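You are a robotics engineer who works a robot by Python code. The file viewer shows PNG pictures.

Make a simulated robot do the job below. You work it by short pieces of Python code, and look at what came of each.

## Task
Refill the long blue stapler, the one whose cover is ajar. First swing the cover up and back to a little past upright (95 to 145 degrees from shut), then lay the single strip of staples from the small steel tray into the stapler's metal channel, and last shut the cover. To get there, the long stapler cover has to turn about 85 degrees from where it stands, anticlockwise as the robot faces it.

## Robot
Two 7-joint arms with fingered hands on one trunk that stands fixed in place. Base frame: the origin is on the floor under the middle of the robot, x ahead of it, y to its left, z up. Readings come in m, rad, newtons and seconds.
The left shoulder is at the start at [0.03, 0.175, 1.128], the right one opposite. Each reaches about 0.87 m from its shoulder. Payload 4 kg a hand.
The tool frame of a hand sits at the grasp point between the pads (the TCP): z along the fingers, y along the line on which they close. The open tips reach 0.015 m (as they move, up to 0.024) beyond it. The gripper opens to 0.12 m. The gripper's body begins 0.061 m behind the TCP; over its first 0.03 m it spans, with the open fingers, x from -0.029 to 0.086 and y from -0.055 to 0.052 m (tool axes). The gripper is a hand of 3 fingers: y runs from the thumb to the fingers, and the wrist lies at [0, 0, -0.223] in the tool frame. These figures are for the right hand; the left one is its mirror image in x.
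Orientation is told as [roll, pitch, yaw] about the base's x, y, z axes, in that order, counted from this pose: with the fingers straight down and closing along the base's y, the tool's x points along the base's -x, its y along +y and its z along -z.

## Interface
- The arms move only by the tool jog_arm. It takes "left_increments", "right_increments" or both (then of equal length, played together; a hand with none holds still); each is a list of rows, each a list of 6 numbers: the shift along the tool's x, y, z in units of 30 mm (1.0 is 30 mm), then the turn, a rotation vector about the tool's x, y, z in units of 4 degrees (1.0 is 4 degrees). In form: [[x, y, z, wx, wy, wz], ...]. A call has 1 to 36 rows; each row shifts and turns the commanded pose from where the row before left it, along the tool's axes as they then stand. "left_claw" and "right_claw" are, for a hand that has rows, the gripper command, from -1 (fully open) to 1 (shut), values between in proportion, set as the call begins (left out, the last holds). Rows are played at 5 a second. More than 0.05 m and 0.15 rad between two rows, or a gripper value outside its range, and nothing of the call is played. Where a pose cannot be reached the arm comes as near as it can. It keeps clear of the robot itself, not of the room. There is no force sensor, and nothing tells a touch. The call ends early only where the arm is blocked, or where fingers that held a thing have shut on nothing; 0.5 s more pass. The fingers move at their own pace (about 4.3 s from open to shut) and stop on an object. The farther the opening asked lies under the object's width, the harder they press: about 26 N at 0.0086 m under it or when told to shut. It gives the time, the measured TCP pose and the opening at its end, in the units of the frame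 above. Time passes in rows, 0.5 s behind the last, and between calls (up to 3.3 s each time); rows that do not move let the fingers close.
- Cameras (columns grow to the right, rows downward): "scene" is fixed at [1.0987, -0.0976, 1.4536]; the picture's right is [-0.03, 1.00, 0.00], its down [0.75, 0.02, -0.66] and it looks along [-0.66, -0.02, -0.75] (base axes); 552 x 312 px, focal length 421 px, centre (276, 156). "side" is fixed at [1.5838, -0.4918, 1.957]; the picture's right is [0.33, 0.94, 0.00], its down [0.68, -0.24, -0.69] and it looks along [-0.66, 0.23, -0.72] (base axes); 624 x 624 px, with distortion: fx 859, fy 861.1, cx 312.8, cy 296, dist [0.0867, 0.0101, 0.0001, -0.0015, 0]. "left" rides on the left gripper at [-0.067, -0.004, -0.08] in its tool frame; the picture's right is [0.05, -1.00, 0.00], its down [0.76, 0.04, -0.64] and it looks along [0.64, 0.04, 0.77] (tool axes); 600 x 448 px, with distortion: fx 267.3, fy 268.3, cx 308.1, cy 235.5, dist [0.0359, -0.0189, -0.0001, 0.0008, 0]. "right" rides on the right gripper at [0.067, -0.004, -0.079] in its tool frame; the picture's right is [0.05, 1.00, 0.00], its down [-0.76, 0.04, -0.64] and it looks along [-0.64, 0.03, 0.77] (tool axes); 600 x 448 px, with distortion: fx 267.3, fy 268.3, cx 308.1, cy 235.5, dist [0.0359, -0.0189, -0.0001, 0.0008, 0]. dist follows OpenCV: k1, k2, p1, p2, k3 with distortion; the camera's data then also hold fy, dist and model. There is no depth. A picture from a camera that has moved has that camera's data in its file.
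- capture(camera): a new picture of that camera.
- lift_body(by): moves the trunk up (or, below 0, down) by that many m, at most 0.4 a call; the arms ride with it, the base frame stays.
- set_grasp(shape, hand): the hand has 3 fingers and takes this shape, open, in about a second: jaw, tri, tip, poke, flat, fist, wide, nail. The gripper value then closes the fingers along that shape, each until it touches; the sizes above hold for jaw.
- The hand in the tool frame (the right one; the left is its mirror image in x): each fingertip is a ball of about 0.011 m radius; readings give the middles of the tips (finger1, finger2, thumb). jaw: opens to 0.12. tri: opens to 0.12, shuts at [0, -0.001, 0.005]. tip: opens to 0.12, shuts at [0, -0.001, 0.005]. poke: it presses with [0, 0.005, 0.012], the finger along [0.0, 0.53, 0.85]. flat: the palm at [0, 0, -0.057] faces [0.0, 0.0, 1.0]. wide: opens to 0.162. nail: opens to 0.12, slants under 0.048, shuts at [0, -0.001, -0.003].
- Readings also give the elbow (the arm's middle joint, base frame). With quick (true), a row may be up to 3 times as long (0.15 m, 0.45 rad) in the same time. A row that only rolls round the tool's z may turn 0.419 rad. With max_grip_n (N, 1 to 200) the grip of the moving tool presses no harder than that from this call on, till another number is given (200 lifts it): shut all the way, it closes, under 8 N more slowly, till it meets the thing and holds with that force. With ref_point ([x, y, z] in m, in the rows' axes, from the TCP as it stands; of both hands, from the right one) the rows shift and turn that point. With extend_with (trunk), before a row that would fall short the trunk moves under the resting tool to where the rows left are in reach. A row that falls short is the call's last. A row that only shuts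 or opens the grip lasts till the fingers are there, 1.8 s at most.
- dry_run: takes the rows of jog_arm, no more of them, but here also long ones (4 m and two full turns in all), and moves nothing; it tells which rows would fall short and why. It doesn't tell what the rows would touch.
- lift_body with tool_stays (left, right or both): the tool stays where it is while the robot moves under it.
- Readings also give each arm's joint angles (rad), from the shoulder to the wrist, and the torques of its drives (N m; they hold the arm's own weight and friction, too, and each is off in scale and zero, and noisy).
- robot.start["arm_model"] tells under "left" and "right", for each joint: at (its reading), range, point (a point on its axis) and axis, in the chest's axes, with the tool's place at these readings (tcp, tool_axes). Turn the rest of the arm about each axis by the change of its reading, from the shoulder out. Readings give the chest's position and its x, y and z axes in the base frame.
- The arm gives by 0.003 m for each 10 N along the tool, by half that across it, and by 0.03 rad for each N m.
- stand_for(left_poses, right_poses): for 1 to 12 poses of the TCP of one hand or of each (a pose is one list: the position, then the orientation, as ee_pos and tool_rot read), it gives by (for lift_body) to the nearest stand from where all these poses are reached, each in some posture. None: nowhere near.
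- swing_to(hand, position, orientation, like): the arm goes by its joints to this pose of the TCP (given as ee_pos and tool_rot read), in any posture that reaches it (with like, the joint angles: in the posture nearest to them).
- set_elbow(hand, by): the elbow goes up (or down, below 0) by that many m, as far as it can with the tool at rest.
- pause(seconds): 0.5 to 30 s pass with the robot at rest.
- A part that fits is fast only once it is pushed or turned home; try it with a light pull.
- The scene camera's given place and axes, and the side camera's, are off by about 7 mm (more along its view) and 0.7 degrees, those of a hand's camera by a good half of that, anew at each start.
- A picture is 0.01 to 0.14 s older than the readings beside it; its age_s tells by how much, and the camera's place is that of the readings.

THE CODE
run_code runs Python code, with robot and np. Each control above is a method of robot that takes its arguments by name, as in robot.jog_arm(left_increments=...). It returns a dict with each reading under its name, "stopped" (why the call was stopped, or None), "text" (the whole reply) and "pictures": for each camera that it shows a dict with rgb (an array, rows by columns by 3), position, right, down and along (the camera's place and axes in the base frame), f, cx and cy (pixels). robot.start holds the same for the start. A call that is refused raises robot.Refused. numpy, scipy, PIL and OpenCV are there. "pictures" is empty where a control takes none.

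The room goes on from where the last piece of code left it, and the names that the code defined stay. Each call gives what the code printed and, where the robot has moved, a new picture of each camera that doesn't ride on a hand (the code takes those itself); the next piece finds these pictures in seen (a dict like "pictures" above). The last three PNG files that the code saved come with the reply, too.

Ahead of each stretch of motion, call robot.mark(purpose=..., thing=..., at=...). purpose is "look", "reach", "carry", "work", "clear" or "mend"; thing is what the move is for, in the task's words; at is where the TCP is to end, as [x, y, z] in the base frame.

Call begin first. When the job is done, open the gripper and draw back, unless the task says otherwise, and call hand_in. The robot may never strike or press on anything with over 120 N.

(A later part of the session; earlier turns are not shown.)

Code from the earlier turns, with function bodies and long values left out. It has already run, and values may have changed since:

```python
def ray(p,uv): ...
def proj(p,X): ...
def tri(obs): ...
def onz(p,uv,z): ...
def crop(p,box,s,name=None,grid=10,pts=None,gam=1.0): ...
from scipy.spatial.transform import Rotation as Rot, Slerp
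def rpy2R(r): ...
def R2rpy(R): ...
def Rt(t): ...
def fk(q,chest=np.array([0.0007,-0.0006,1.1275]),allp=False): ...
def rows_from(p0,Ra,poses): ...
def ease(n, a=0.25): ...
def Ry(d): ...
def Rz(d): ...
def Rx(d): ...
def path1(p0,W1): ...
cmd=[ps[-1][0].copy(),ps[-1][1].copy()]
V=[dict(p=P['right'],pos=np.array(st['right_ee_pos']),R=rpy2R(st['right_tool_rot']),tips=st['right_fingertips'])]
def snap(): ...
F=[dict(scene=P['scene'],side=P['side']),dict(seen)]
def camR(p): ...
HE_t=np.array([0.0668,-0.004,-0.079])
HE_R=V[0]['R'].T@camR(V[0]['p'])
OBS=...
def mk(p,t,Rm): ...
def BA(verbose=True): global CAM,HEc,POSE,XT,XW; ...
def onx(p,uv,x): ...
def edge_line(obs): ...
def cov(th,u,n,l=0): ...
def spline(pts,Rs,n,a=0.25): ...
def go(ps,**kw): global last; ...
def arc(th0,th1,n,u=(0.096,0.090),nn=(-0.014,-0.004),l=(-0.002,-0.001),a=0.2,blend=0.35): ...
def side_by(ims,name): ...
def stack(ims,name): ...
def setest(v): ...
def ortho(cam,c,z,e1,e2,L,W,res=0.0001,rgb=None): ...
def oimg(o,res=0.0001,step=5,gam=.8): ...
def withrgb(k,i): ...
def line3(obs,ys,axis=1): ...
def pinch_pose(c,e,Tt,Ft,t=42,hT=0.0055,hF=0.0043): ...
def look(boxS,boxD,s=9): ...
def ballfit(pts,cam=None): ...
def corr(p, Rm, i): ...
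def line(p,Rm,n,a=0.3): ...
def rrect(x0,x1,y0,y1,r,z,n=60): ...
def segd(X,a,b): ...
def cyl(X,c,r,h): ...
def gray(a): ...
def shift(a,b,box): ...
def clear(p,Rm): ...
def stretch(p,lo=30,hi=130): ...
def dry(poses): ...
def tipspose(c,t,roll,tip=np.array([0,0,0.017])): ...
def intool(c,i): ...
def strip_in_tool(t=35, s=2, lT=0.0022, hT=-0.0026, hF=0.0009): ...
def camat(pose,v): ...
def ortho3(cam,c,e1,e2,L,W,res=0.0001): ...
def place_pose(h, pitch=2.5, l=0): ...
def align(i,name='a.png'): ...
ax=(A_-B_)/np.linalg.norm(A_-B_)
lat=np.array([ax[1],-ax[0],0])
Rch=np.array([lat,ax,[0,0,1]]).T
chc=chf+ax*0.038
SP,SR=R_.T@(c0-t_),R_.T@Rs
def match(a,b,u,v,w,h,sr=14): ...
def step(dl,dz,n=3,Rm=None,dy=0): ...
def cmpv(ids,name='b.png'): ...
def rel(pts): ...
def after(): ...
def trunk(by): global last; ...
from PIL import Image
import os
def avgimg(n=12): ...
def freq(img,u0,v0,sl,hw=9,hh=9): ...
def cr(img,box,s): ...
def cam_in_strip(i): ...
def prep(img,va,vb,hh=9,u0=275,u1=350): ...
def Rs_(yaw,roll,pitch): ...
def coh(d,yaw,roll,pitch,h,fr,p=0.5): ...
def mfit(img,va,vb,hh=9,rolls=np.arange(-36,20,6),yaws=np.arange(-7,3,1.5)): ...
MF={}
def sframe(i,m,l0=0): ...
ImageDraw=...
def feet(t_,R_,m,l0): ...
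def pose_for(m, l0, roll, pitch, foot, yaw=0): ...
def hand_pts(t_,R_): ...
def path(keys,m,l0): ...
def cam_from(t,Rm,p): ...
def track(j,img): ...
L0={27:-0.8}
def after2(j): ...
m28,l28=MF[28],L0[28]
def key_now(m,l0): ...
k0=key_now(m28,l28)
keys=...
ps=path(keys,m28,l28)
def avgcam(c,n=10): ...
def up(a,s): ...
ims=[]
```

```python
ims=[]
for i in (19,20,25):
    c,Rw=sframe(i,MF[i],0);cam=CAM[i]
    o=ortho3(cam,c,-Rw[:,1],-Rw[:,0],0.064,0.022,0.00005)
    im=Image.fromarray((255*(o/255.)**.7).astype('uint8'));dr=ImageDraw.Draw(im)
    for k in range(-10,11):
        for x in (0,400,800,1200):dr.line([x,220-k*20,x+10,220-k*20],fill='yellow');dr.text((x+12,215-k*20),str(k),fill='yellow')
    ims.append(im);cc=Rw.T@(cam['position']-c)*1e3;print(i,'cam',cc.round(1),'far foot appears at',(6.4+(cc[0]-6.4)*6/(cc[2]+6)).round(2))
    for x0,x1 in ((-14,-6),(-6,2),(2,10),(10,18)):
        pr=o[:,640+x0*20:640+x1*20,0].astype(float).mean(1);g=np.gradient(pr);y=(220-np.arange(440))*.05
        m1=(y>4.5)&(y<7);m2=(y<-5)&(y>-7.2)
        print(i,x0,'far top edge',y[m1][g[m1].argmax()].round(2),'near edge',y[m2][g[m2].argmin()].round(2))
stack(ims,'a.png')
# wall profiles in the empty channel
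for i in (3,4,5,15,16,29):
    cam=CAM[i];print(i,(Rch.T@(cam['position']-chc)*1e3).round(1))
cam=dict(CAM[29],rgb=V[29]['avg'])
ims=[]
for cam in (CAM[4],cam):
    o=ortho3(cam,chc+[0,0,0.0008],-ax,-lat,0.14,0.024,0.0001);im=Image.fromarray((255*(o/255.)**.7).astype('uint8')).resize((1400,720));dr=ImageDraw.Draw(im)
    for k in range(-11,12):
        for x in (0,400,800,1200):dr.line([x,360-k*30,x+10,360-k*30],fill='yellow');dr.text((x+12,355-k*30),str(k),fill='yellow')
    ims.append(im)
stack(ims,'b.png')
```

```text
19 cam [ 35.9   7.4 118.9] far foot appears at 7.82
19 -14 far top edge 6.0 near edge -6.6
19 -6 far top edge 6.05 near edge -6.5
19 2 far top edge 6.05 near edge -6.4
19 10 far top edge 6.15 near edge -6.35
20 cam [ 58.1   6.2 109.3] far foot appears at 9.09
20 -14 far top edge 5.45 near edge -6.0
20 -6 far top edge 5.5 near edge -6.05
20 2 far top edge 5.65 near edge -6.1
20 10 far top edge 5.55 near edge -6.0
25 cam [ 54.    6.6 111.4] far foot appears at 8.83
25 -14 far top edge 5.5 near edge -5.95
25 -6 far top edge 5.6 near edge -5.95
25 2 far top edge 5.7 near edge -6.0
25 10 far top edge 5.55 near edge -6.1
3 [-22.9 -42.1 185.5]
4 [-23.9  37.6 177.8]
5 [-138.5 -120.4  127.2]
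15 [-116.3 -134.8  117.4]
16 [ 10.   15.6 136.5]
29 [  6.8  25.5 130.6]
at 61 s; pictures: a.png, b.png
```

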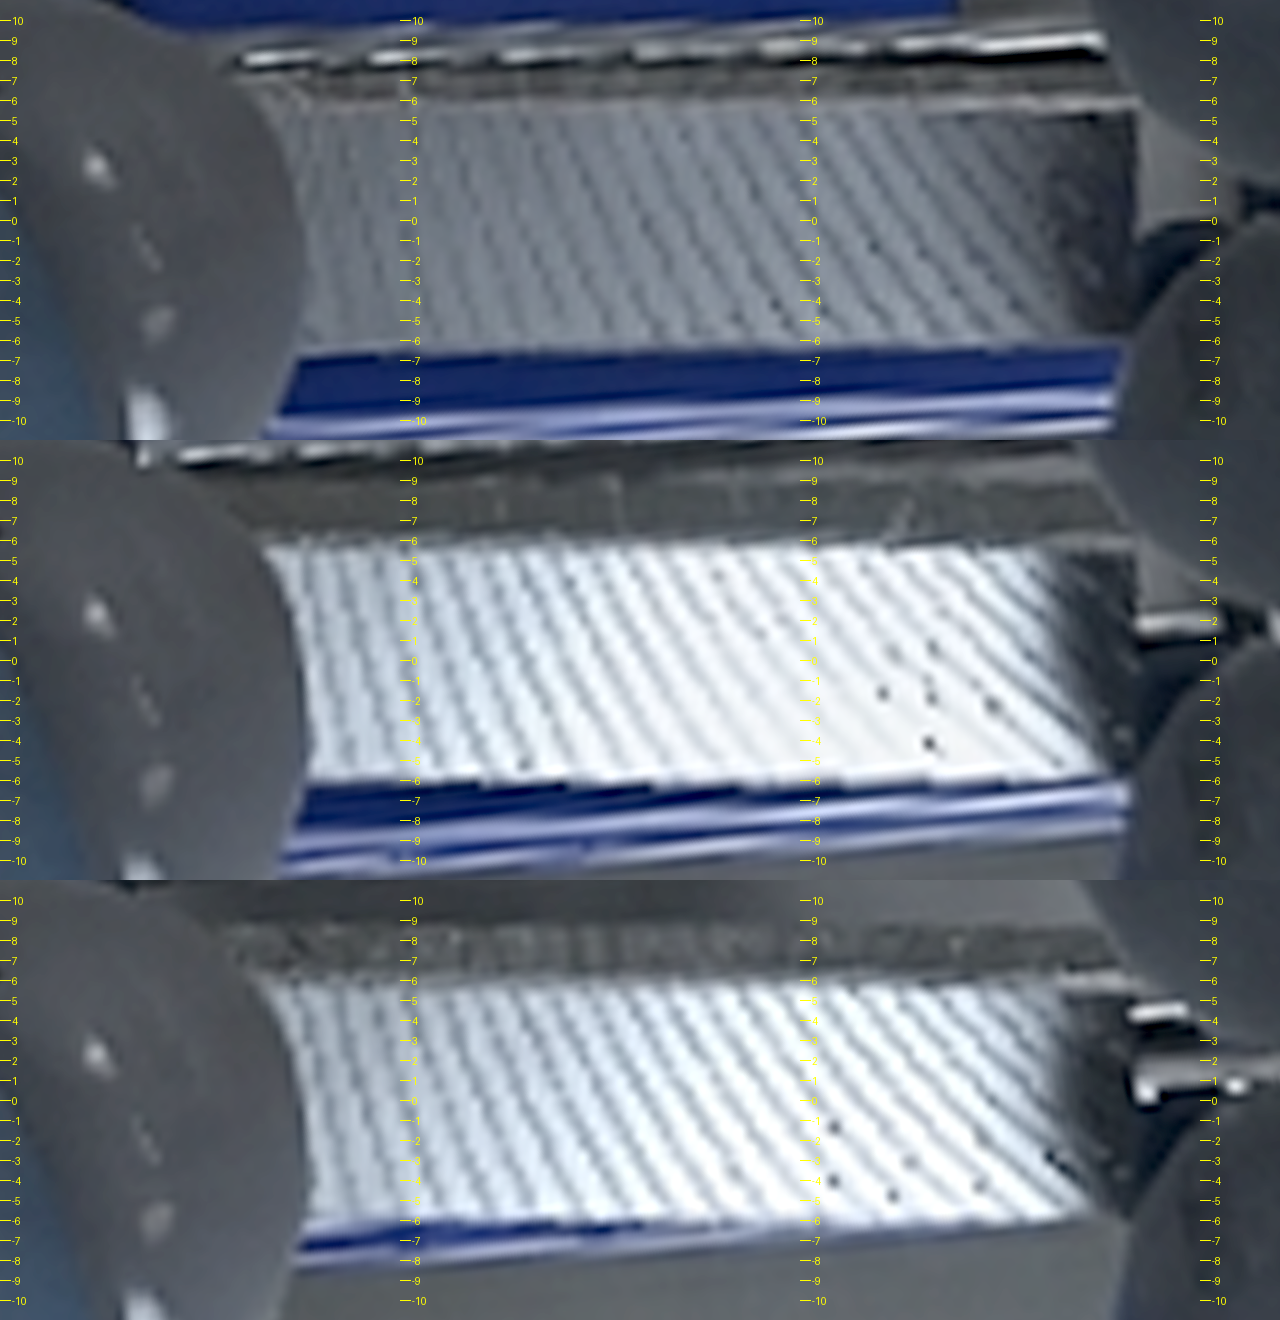

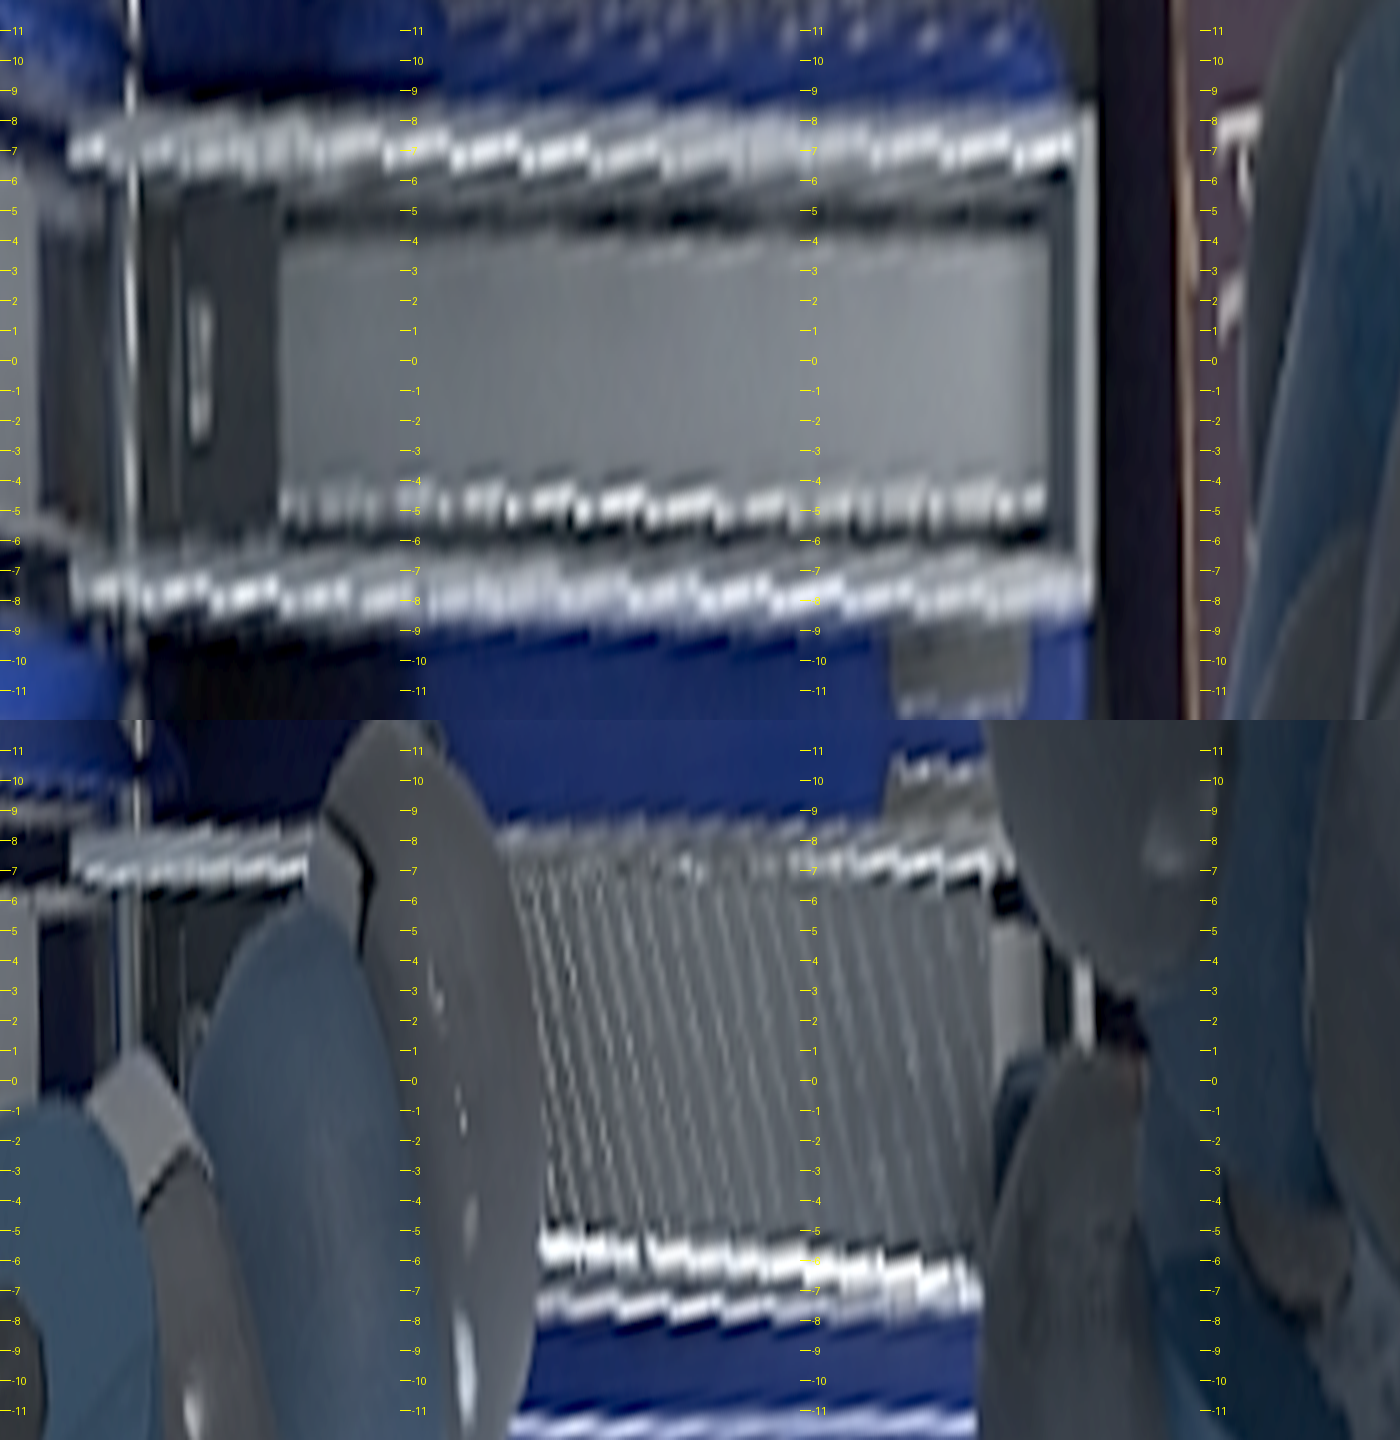

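```python
m29,l29=MF[29],L0[29];k0=key_now(m29,l29);print(k0)
keys=[[9.7,k0[1],6.62,24,-1.85,k0[5]+.05],[7.9,k0[1]-.1,6.64,24,-2.0,k0[5]+.15],[5.7,k0[1]-.3,6.68,24,-2.05,k0[5]+.3],[3.8,k0[1]-.5,6.72,24,-2.05,k0[5]+.45]]
ps=path(keys,m29,l29);print(dry(ps))
robot.mark(purpose='carry',thing='strip of staples',at=[float(x) for x in ps[-1][0]])
go(ps)
look((200,210,315,305),(300,345,415,440));after2(len(V)-1)
```

```text
[10.73918441 -6.17649557  6.63       24.03       -1.48       -0.50108119]
every row is in reach
stopped None t 61.9 cmd [ 0.7846 -0.1382  0.8036] err [-0.001  -0.0002  0.0009] [-0.02 -0.1  -0.23] w 0.0351 [[0.0148, 0.026, -0.0037], [-0.0146, 0.0289, -0.0028], [0.0001, -0.0302, -0.004]] [-0.438, 1.466, -1.016, 0.913, 0.845, 0.337, 1.189] [-8.32, -18.58, -2.48, -5.16, 0.03, -0.87, 0.07] [0.0017, 0.0, 1.0224]
view 30 [ 0.7836 -0.1384  0.8045] [-0.02 -0.1  -0.23] [-0.00097766 -0.00015619  0.00085754]
reading [ 0.7836 -0.1384  0.8045] from cam [ 0.7822 -0.1401  0.8036] [-0.22 -0.05 -0.04]
slot [ 0.426 -0.352] 0.962
rearF [-0.834  0.688] 0.831
in hand [-1.95  9.72 -2.17  0.19] 0.83 [-0.   -0.   -0.   -0.05]
ypr [ 0.7  -8.65  0.78] {'farT': [6.56, 23.22, -1.25], 'nearT': [-6.24, 23.09, -1.07], 'farF': [7.16, -26.21, 6.28], 'nearF': [-5.64, -26.34, 6.45]}
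cmd {'farT': [7.07, 23.92, -1.7], 'nearT': [-5.73, 23.72, -1.51], 'farF': [7.96, -25.5, 5.82], 'nearF': [-4.83, -25.7, 6.01]}
{'nail2': [-6.9, -26.7, 4.7], 'ball2': [-10.7, -32.2, 16.8], 'nailT': [1.4, 24.2, 3.0], 'ballT': [-3.1, 28.7, 16.9]} cam [ -9.5  26.  129.7]
far wall peak [np.float64(7.8), np.float64(7.75), np.float64(8.15)]
cover shift scene (array([0.37, 0.03]), 0.968)
cover shift side (array([ 0.24, -0.  ]), 0.988)
at 62 s; pictures: scene, side, b.png, a.png, c.png
```

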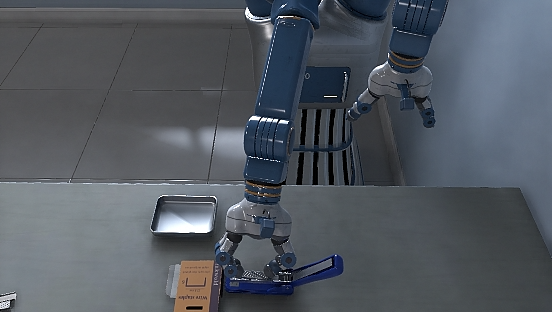

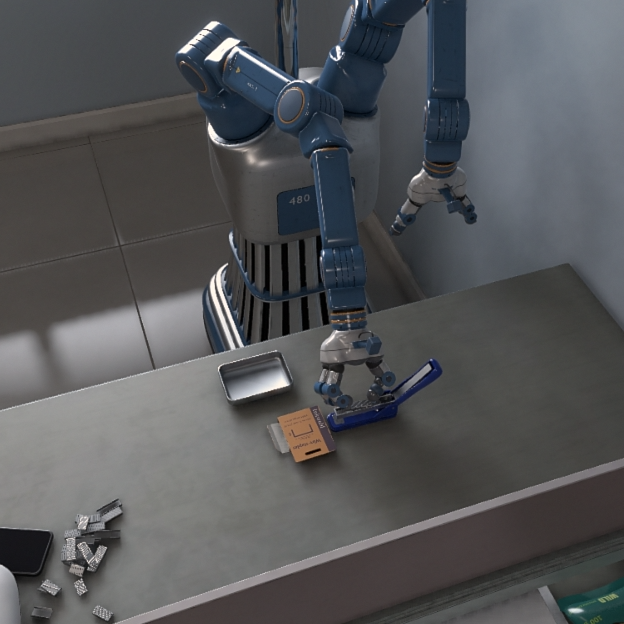

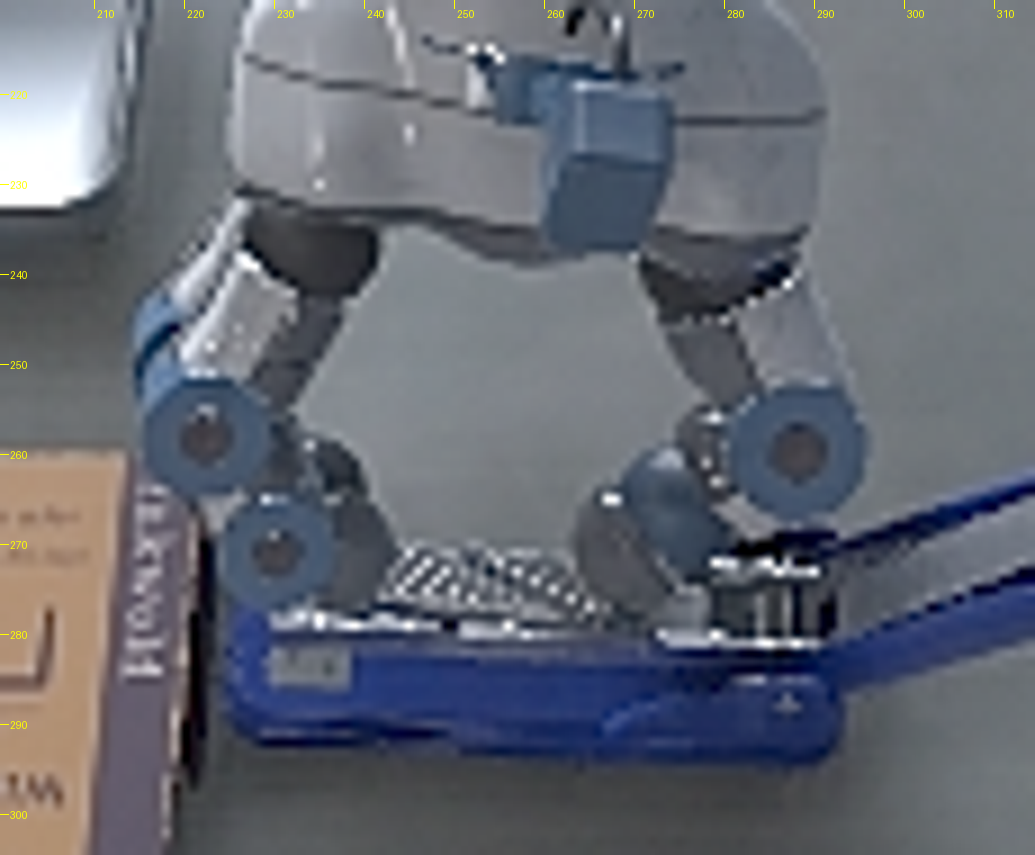

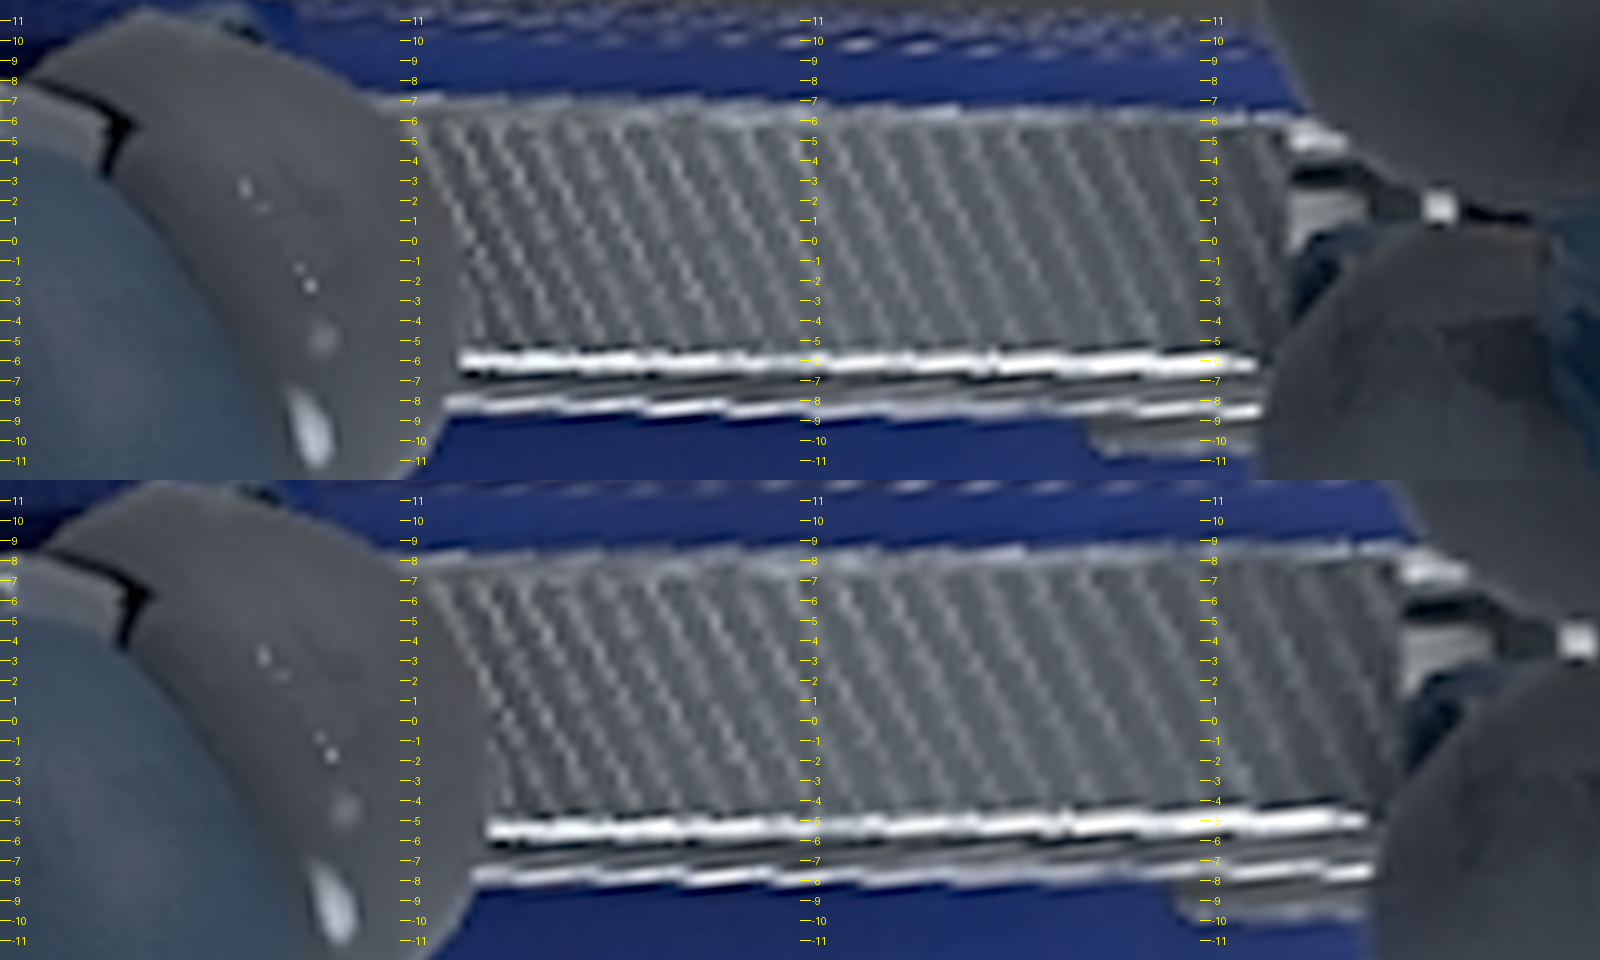

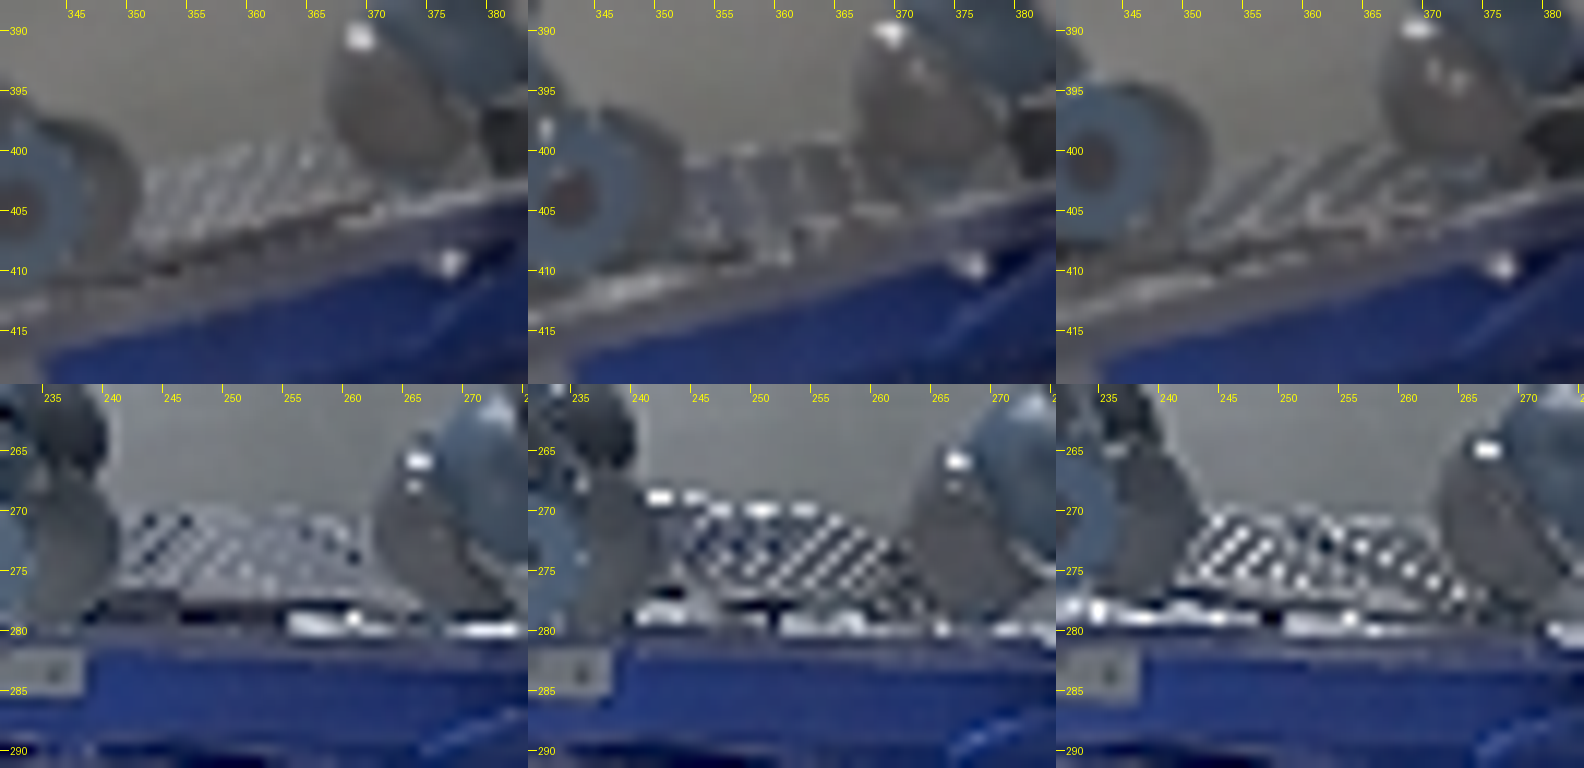

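```python
for i in (5,10,15,17,20,23,25,26,27,28,29,30):
    out=[]
    for c,uv,w,h in (('side',(336,427),10,5),('side',(390,412),9,7),('scene',(325,267),18,14),('side',(425,375),18,14)):
        try:out.append(match(F[16][c]['rgb'],F[i][c]['rgb'],*uv,w,h,6)[0].tolist())
        except Exception as e:out.append(None)
    print(i,[None if x is None else np.round(x,2).tolist() for x in out])
side_by([crop(F[i]['side'],(325,392,369,432),12,gam=.7,grid=5) for i in (15,28,30)],'t1.png')
side_by([crop(F[i]['scene'],(218,262,262,296),12,gam=.7,grid=5) for i in (15,28,30)],'t2.png')
stack([Image.open('t1.png'),Image.open('t2.png')],'a.png');os.remove('t1.png');os.remove('t2.png')
stack([crop(dict(V[i]['p'],rgb=V[i]['avg']),(150,175,420,295),5,gam=.6,grid=10) for i in (29,30)],'b.png')
```

```text
5 [[0.05, 0.0], [-0.06, 0.07], [0.04, 0.02], [0.02, 0.02]]
10 [[0.06, 0.02], [-0.06, 0.04], [0.04, 0.01], [0.0, -0.0]]
15 [[-0.07, 0.09], [-0.05, 0.05], [0.03, 0.02], [0.02, 0.0]]
17 [[0.02, -0.0], [-0.03, 0.01], [-0.0, -0.01], [0.02, -0.01]]
20 [[0.02, 0.03], [-0.05, 0.06], [0.25, 0.09], [0.21, 0.0]]
23 [[0.01, 0.01], [-0.01, 0.05], [0.25, 0.08], [0.19, -0.0]]
25 [[0.03, 0.03], [-0.08, 0.12], [0.24, 0.1], [0.22, 0.03]]
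26 [[0.11, 0.11], [0.15, 0.49], [0.38, 1.22], [0.93, 1.12]]
27 [[0.12, 0.2], [0.02, 0.21], [0.73, 0.18], [0.58, 0.12]]
28 [[0.11, 0.21], [0.0, 0.21], [0.75, 0.17], [0.57, 0.12]]
29 [[0.11, 0.17], [0.03, 0.2], [0.84, 0.27], [0.64, 0.18]]
30 [[0.24, 0.32], [-0.14, 0.2], [1.14, 0.23], [0.79, 0.13]]
at 62 s; pictures: a.png, b.png
```

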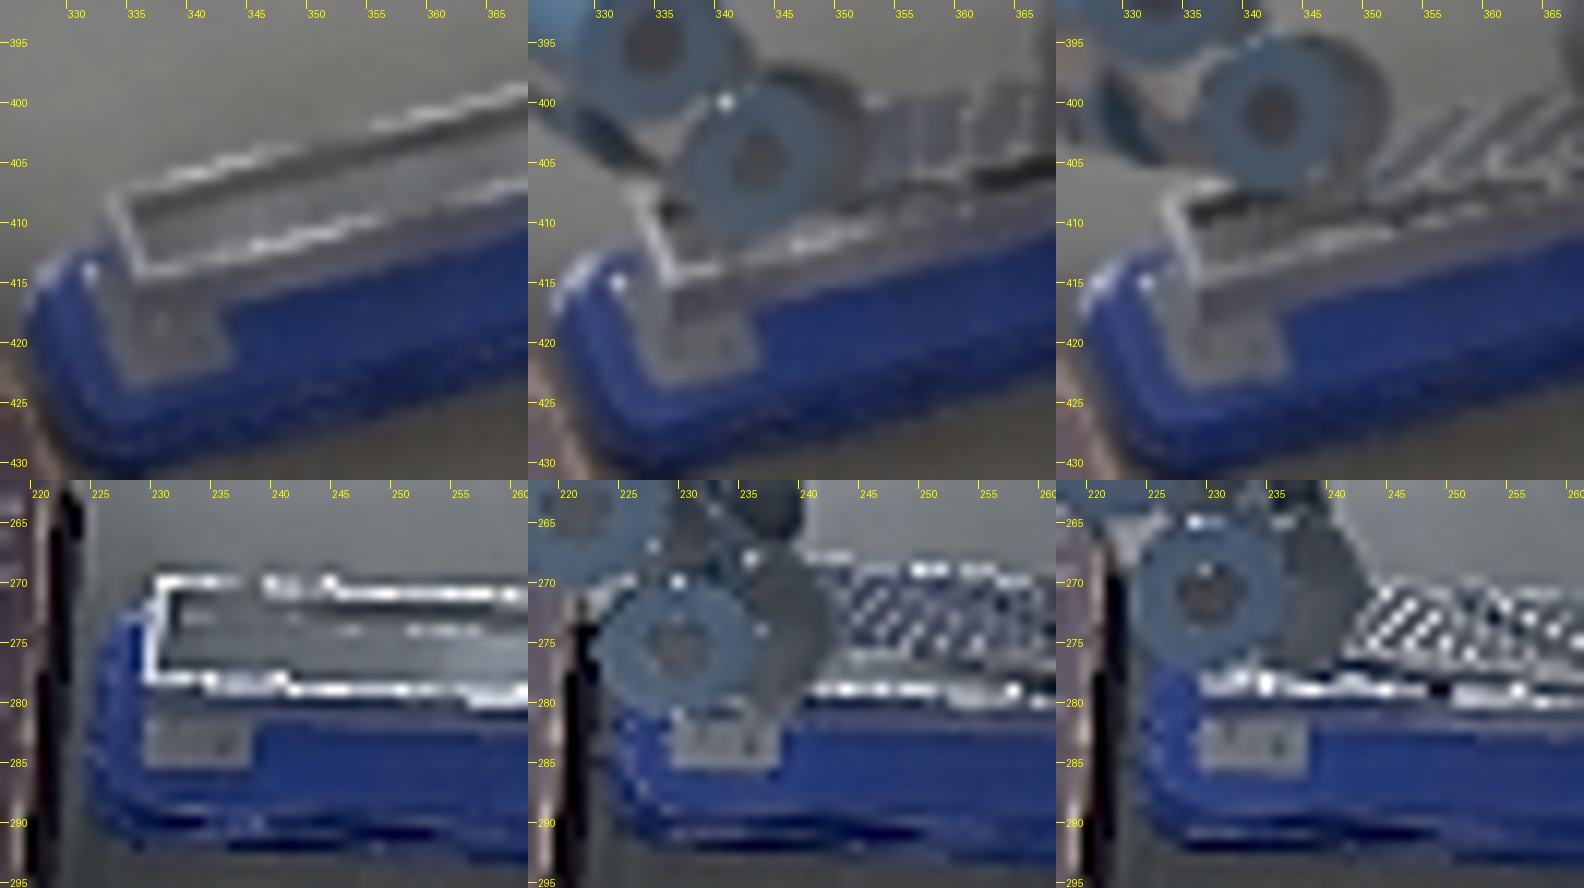

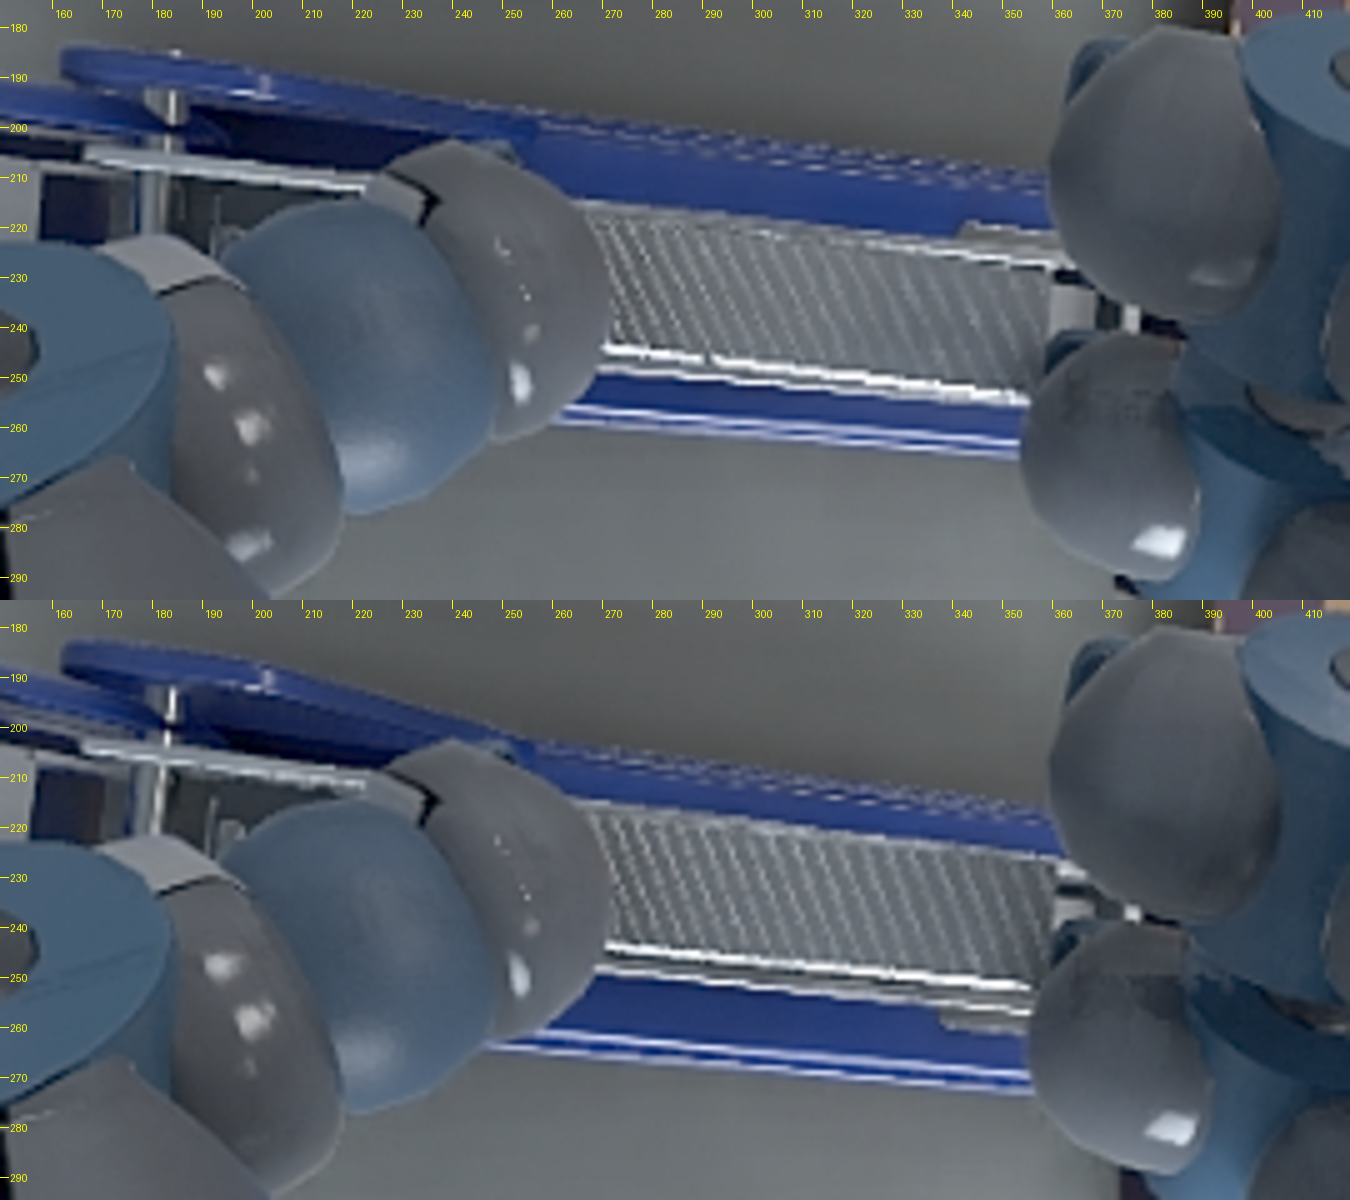

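```python
m30,l30=MF[30],L0[30];k0=key_now(m30,l30);print(k0)
keys=[k0+np.array([0,0.2,-0.15,0,-2.6,-0.3])*s for s in (0.3,0.65,0.9,1)]
ps=path(keys,m30,l30);print(dry(ps))
robot.mark(purpose='carry',thing='strip of staples',at=[float(x) for x in ps[-1][0]])
go(ps)
look((200,210,315,305),(300,345,415,440));after2(len(V)-1)
```

```text
[ 0.85144527 -8.65697608  7.07       23.92       -1.7         1.03724418]
every row is in reach
stopped None t 63.0 cmd [ 0.7843 -0.1383  0.801 ] err [ 0.     -0.0006 -0.0002] [-0.32 -0.05 -0.13] w 0.0344 [[0.0148, 0.026, -0.0037], [-0.0149, 0.0298, -0.0033], [0.0001, -0.0302, -0.004]] [-0.435, 1.473, -1.018, 0.908, 0.845, 0.335, 1.194] [-7.88, -18.67, -2.62, -5.22, -0.05, -0.84, 0.02] [0.0017, 0.0, 1.0224]
view 31 [ 0.7843 -0.1389  0.8008] [-0.32 -0.05 -0.13] [ 3.77691692e-07 -6.18177216e-04 -1.58304789e-04]
reading [ 0.7843 -0.1389  0.8008] from cam [ 0.7815 -0.1396  0.8007] [-0.04 -0.08  0.03]
slot [0.348 0.136] 0.979
rearF [ 1.114 -0.408] 0.847
in hand [-2.93  8.65 -0.83 -0.46] 0.79 [-0.4  -0.35 -0.4  -0.45]
ypr [-0.12 -7.32 -0.38] {'farT': [6.85, 23.95, -3.9], 'nearT': [-5.95, 23.96, -3.99], 'farF': [6.75, -25.64, 2.47], 'nearF': [-6.05, -25.63, 2.38]}
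cmd {'farT': [7.06, 24.03, -4.2], 'nearT': [-5.74, 24.03, -4.26], 'farF': [7.03, -25.6, 1.88], 'nearF': [-5.77, -25.6, 1.82]}
{'nail2': [-6.8, -26.1, 2.0], 'ball2': [-10.6, -31.5, 14.2], 'nailT': [1.6, 24.9, 0.3], 'ballT': [-2.9, 29.4, 14.2]} cam [ -9.3  27.  127. ]
far wall peak [np.float64(7.35), np.float64(7.3), np.float64(7.55)]
cover shift scene (array([0.4 , 0.12]), 0.957)
cover shift side (array([0.27, 0.03]), 0.987)
at 63 s; pictures: scene, side, b.png, a.png, c.png
```

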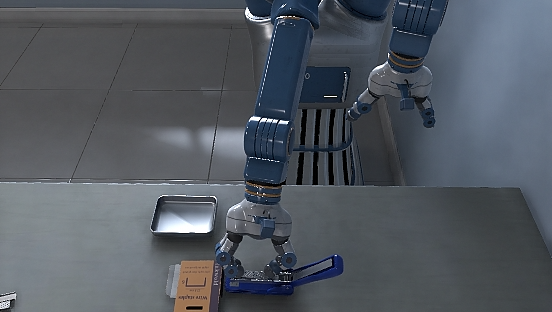

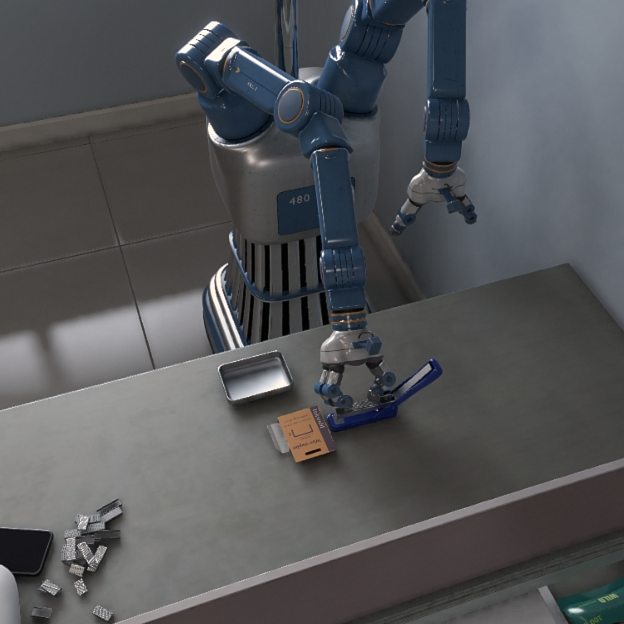

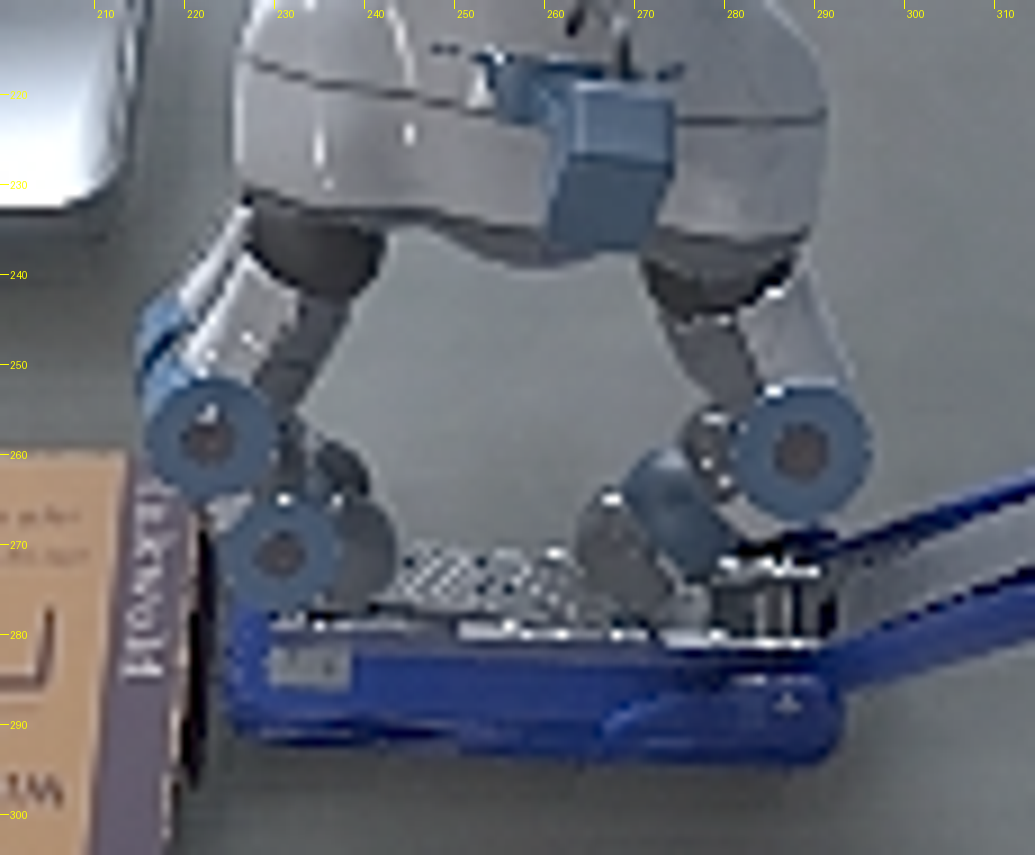

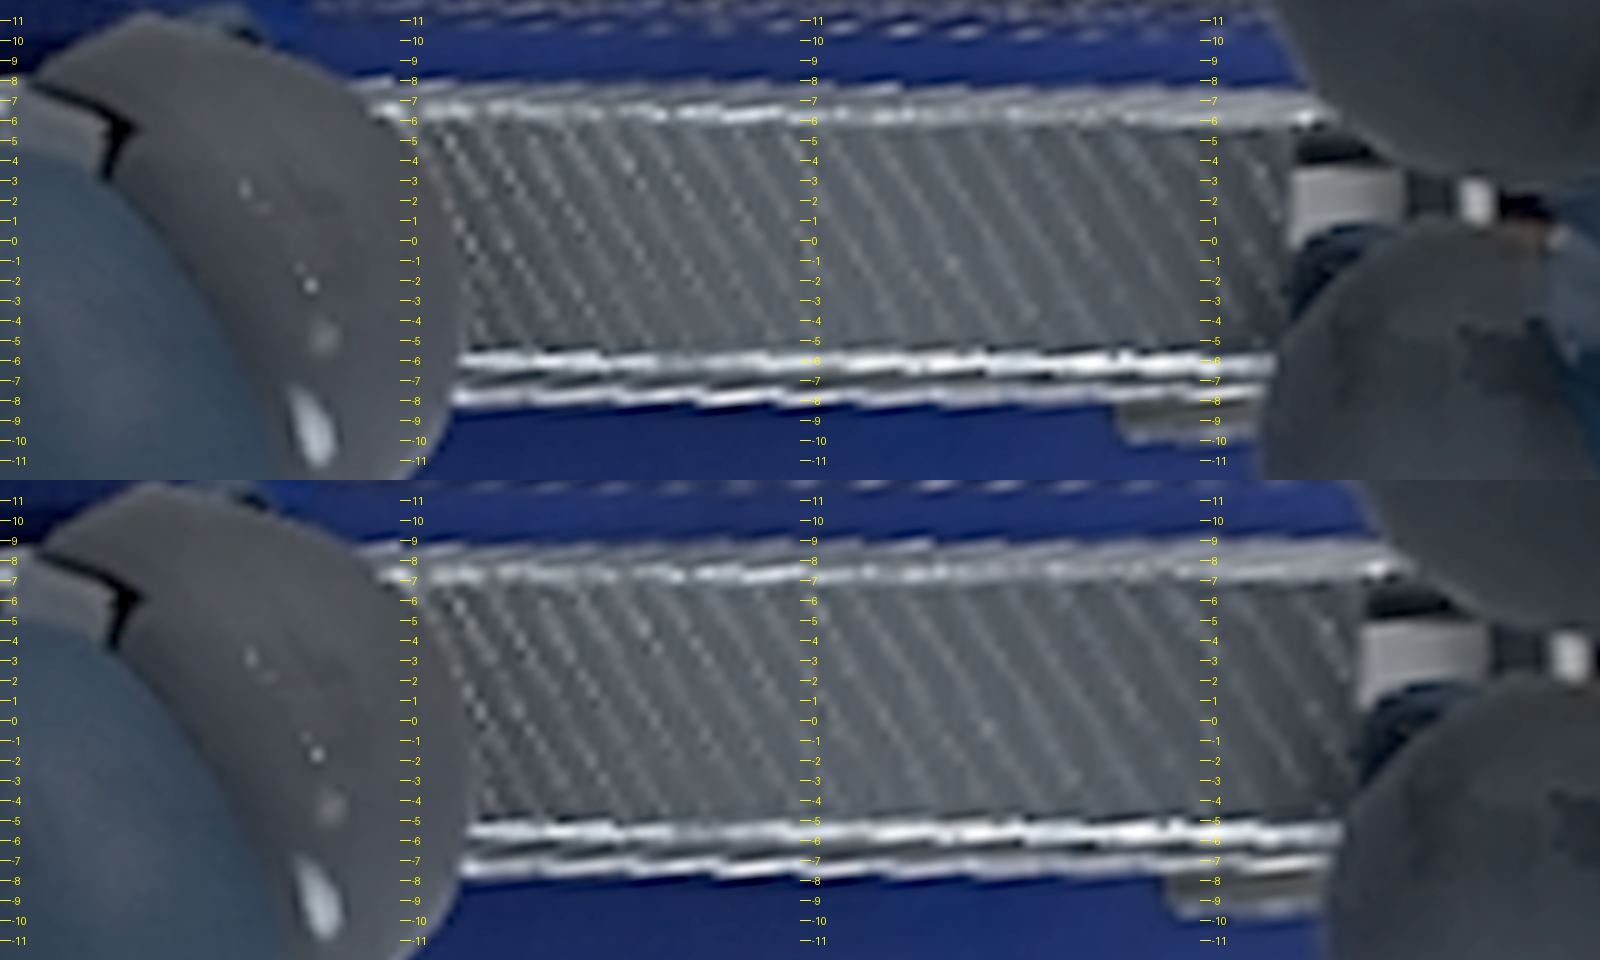

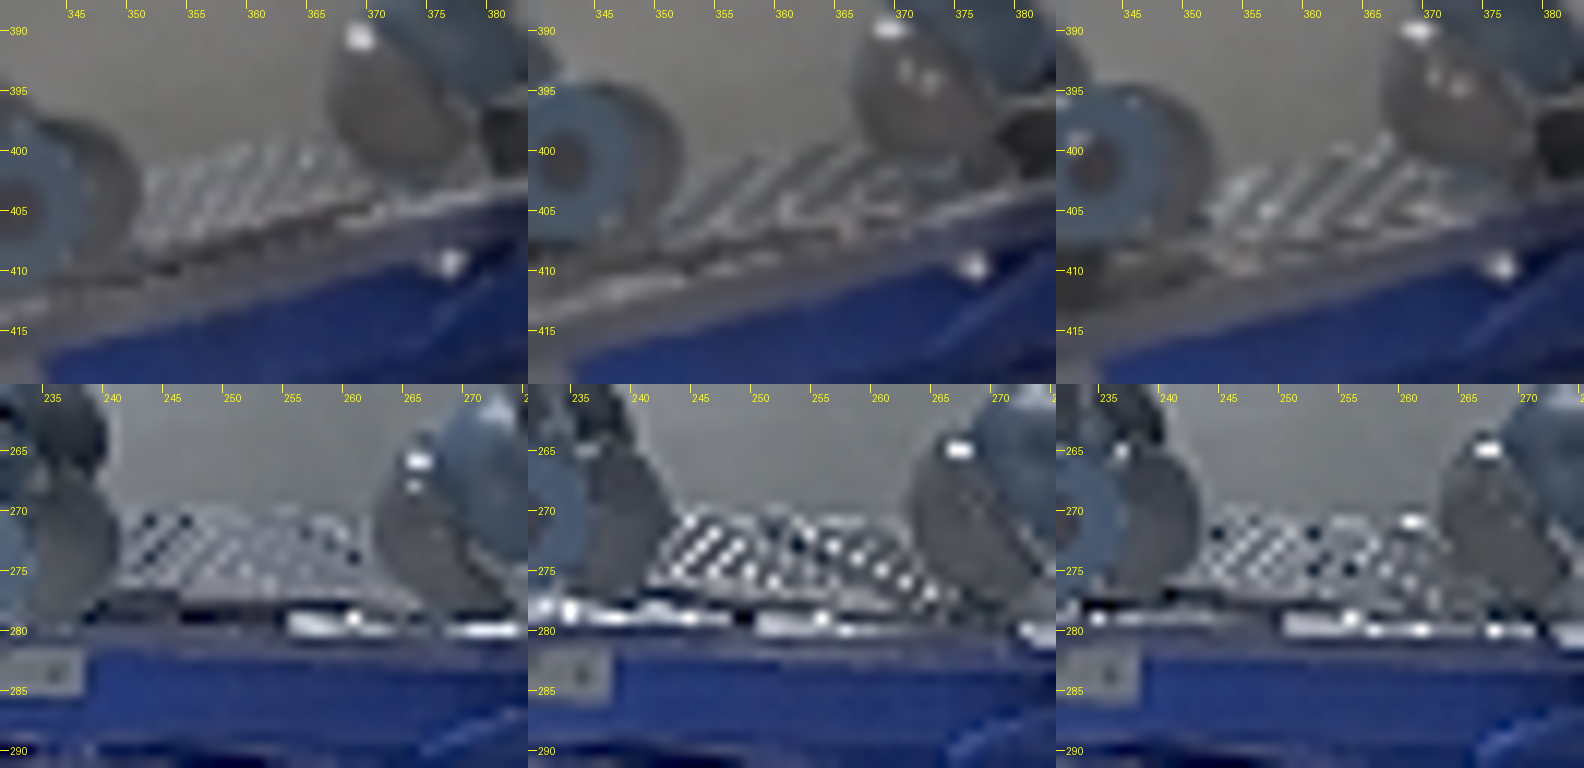

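```python
robot.mark(purpose='clear',thing='strip of staples',at=[float(x) for x in cmd[0]])
go([(cmd[0].copy(),cmd[1].copy())],right_claw=1-0.045/0.06)
look((200,210,315,305),(300,345,415,440))
j=len(V)-1;V[j]['avg']=avgimg(8).round().astype('uint8')
stack([crop(dict(V[i]['p'],rgb=V[i]['avg']),(150,175,420,295),5,gam=.6,grid=10) for i in (j-1,j)],'a.png')
```

```text
stopped None t 64.1 cmd [ 0.7843 -0.1383  0.801 ] err [ 0.0001 -0.0006  0.    ] [-0.27 -0.04 -0.09] w 0.0439 [[0.0148, 0.0316, -0.0023], [-0.0155, 0.0333, -0.003], [-0.0005, -0.034, -0.0051]] [-0.435, 1.473, -1.018, 0.908, 0.845, 0.335, 1.192] [-8.1, -18.62, -3.01, -5.11, 0.05, -0.83, -0.01] [0.0016, 0.0, 1.0224]
view 32 [ 0.7844 -0.1389  0.801 ] [-0.27 -0.04 -0.09] [ 1.00377692e-04 -6.18177216e-04  4.16952110e-05]
reading [ 0.7844 -0.1389  0.801 ] from cam [ 0.7815 -0.1396  0.8009] [-0.08 -0.1  -0.  ]
at 64 s; pictures: scene, side, b.png, c.png, a.png
```

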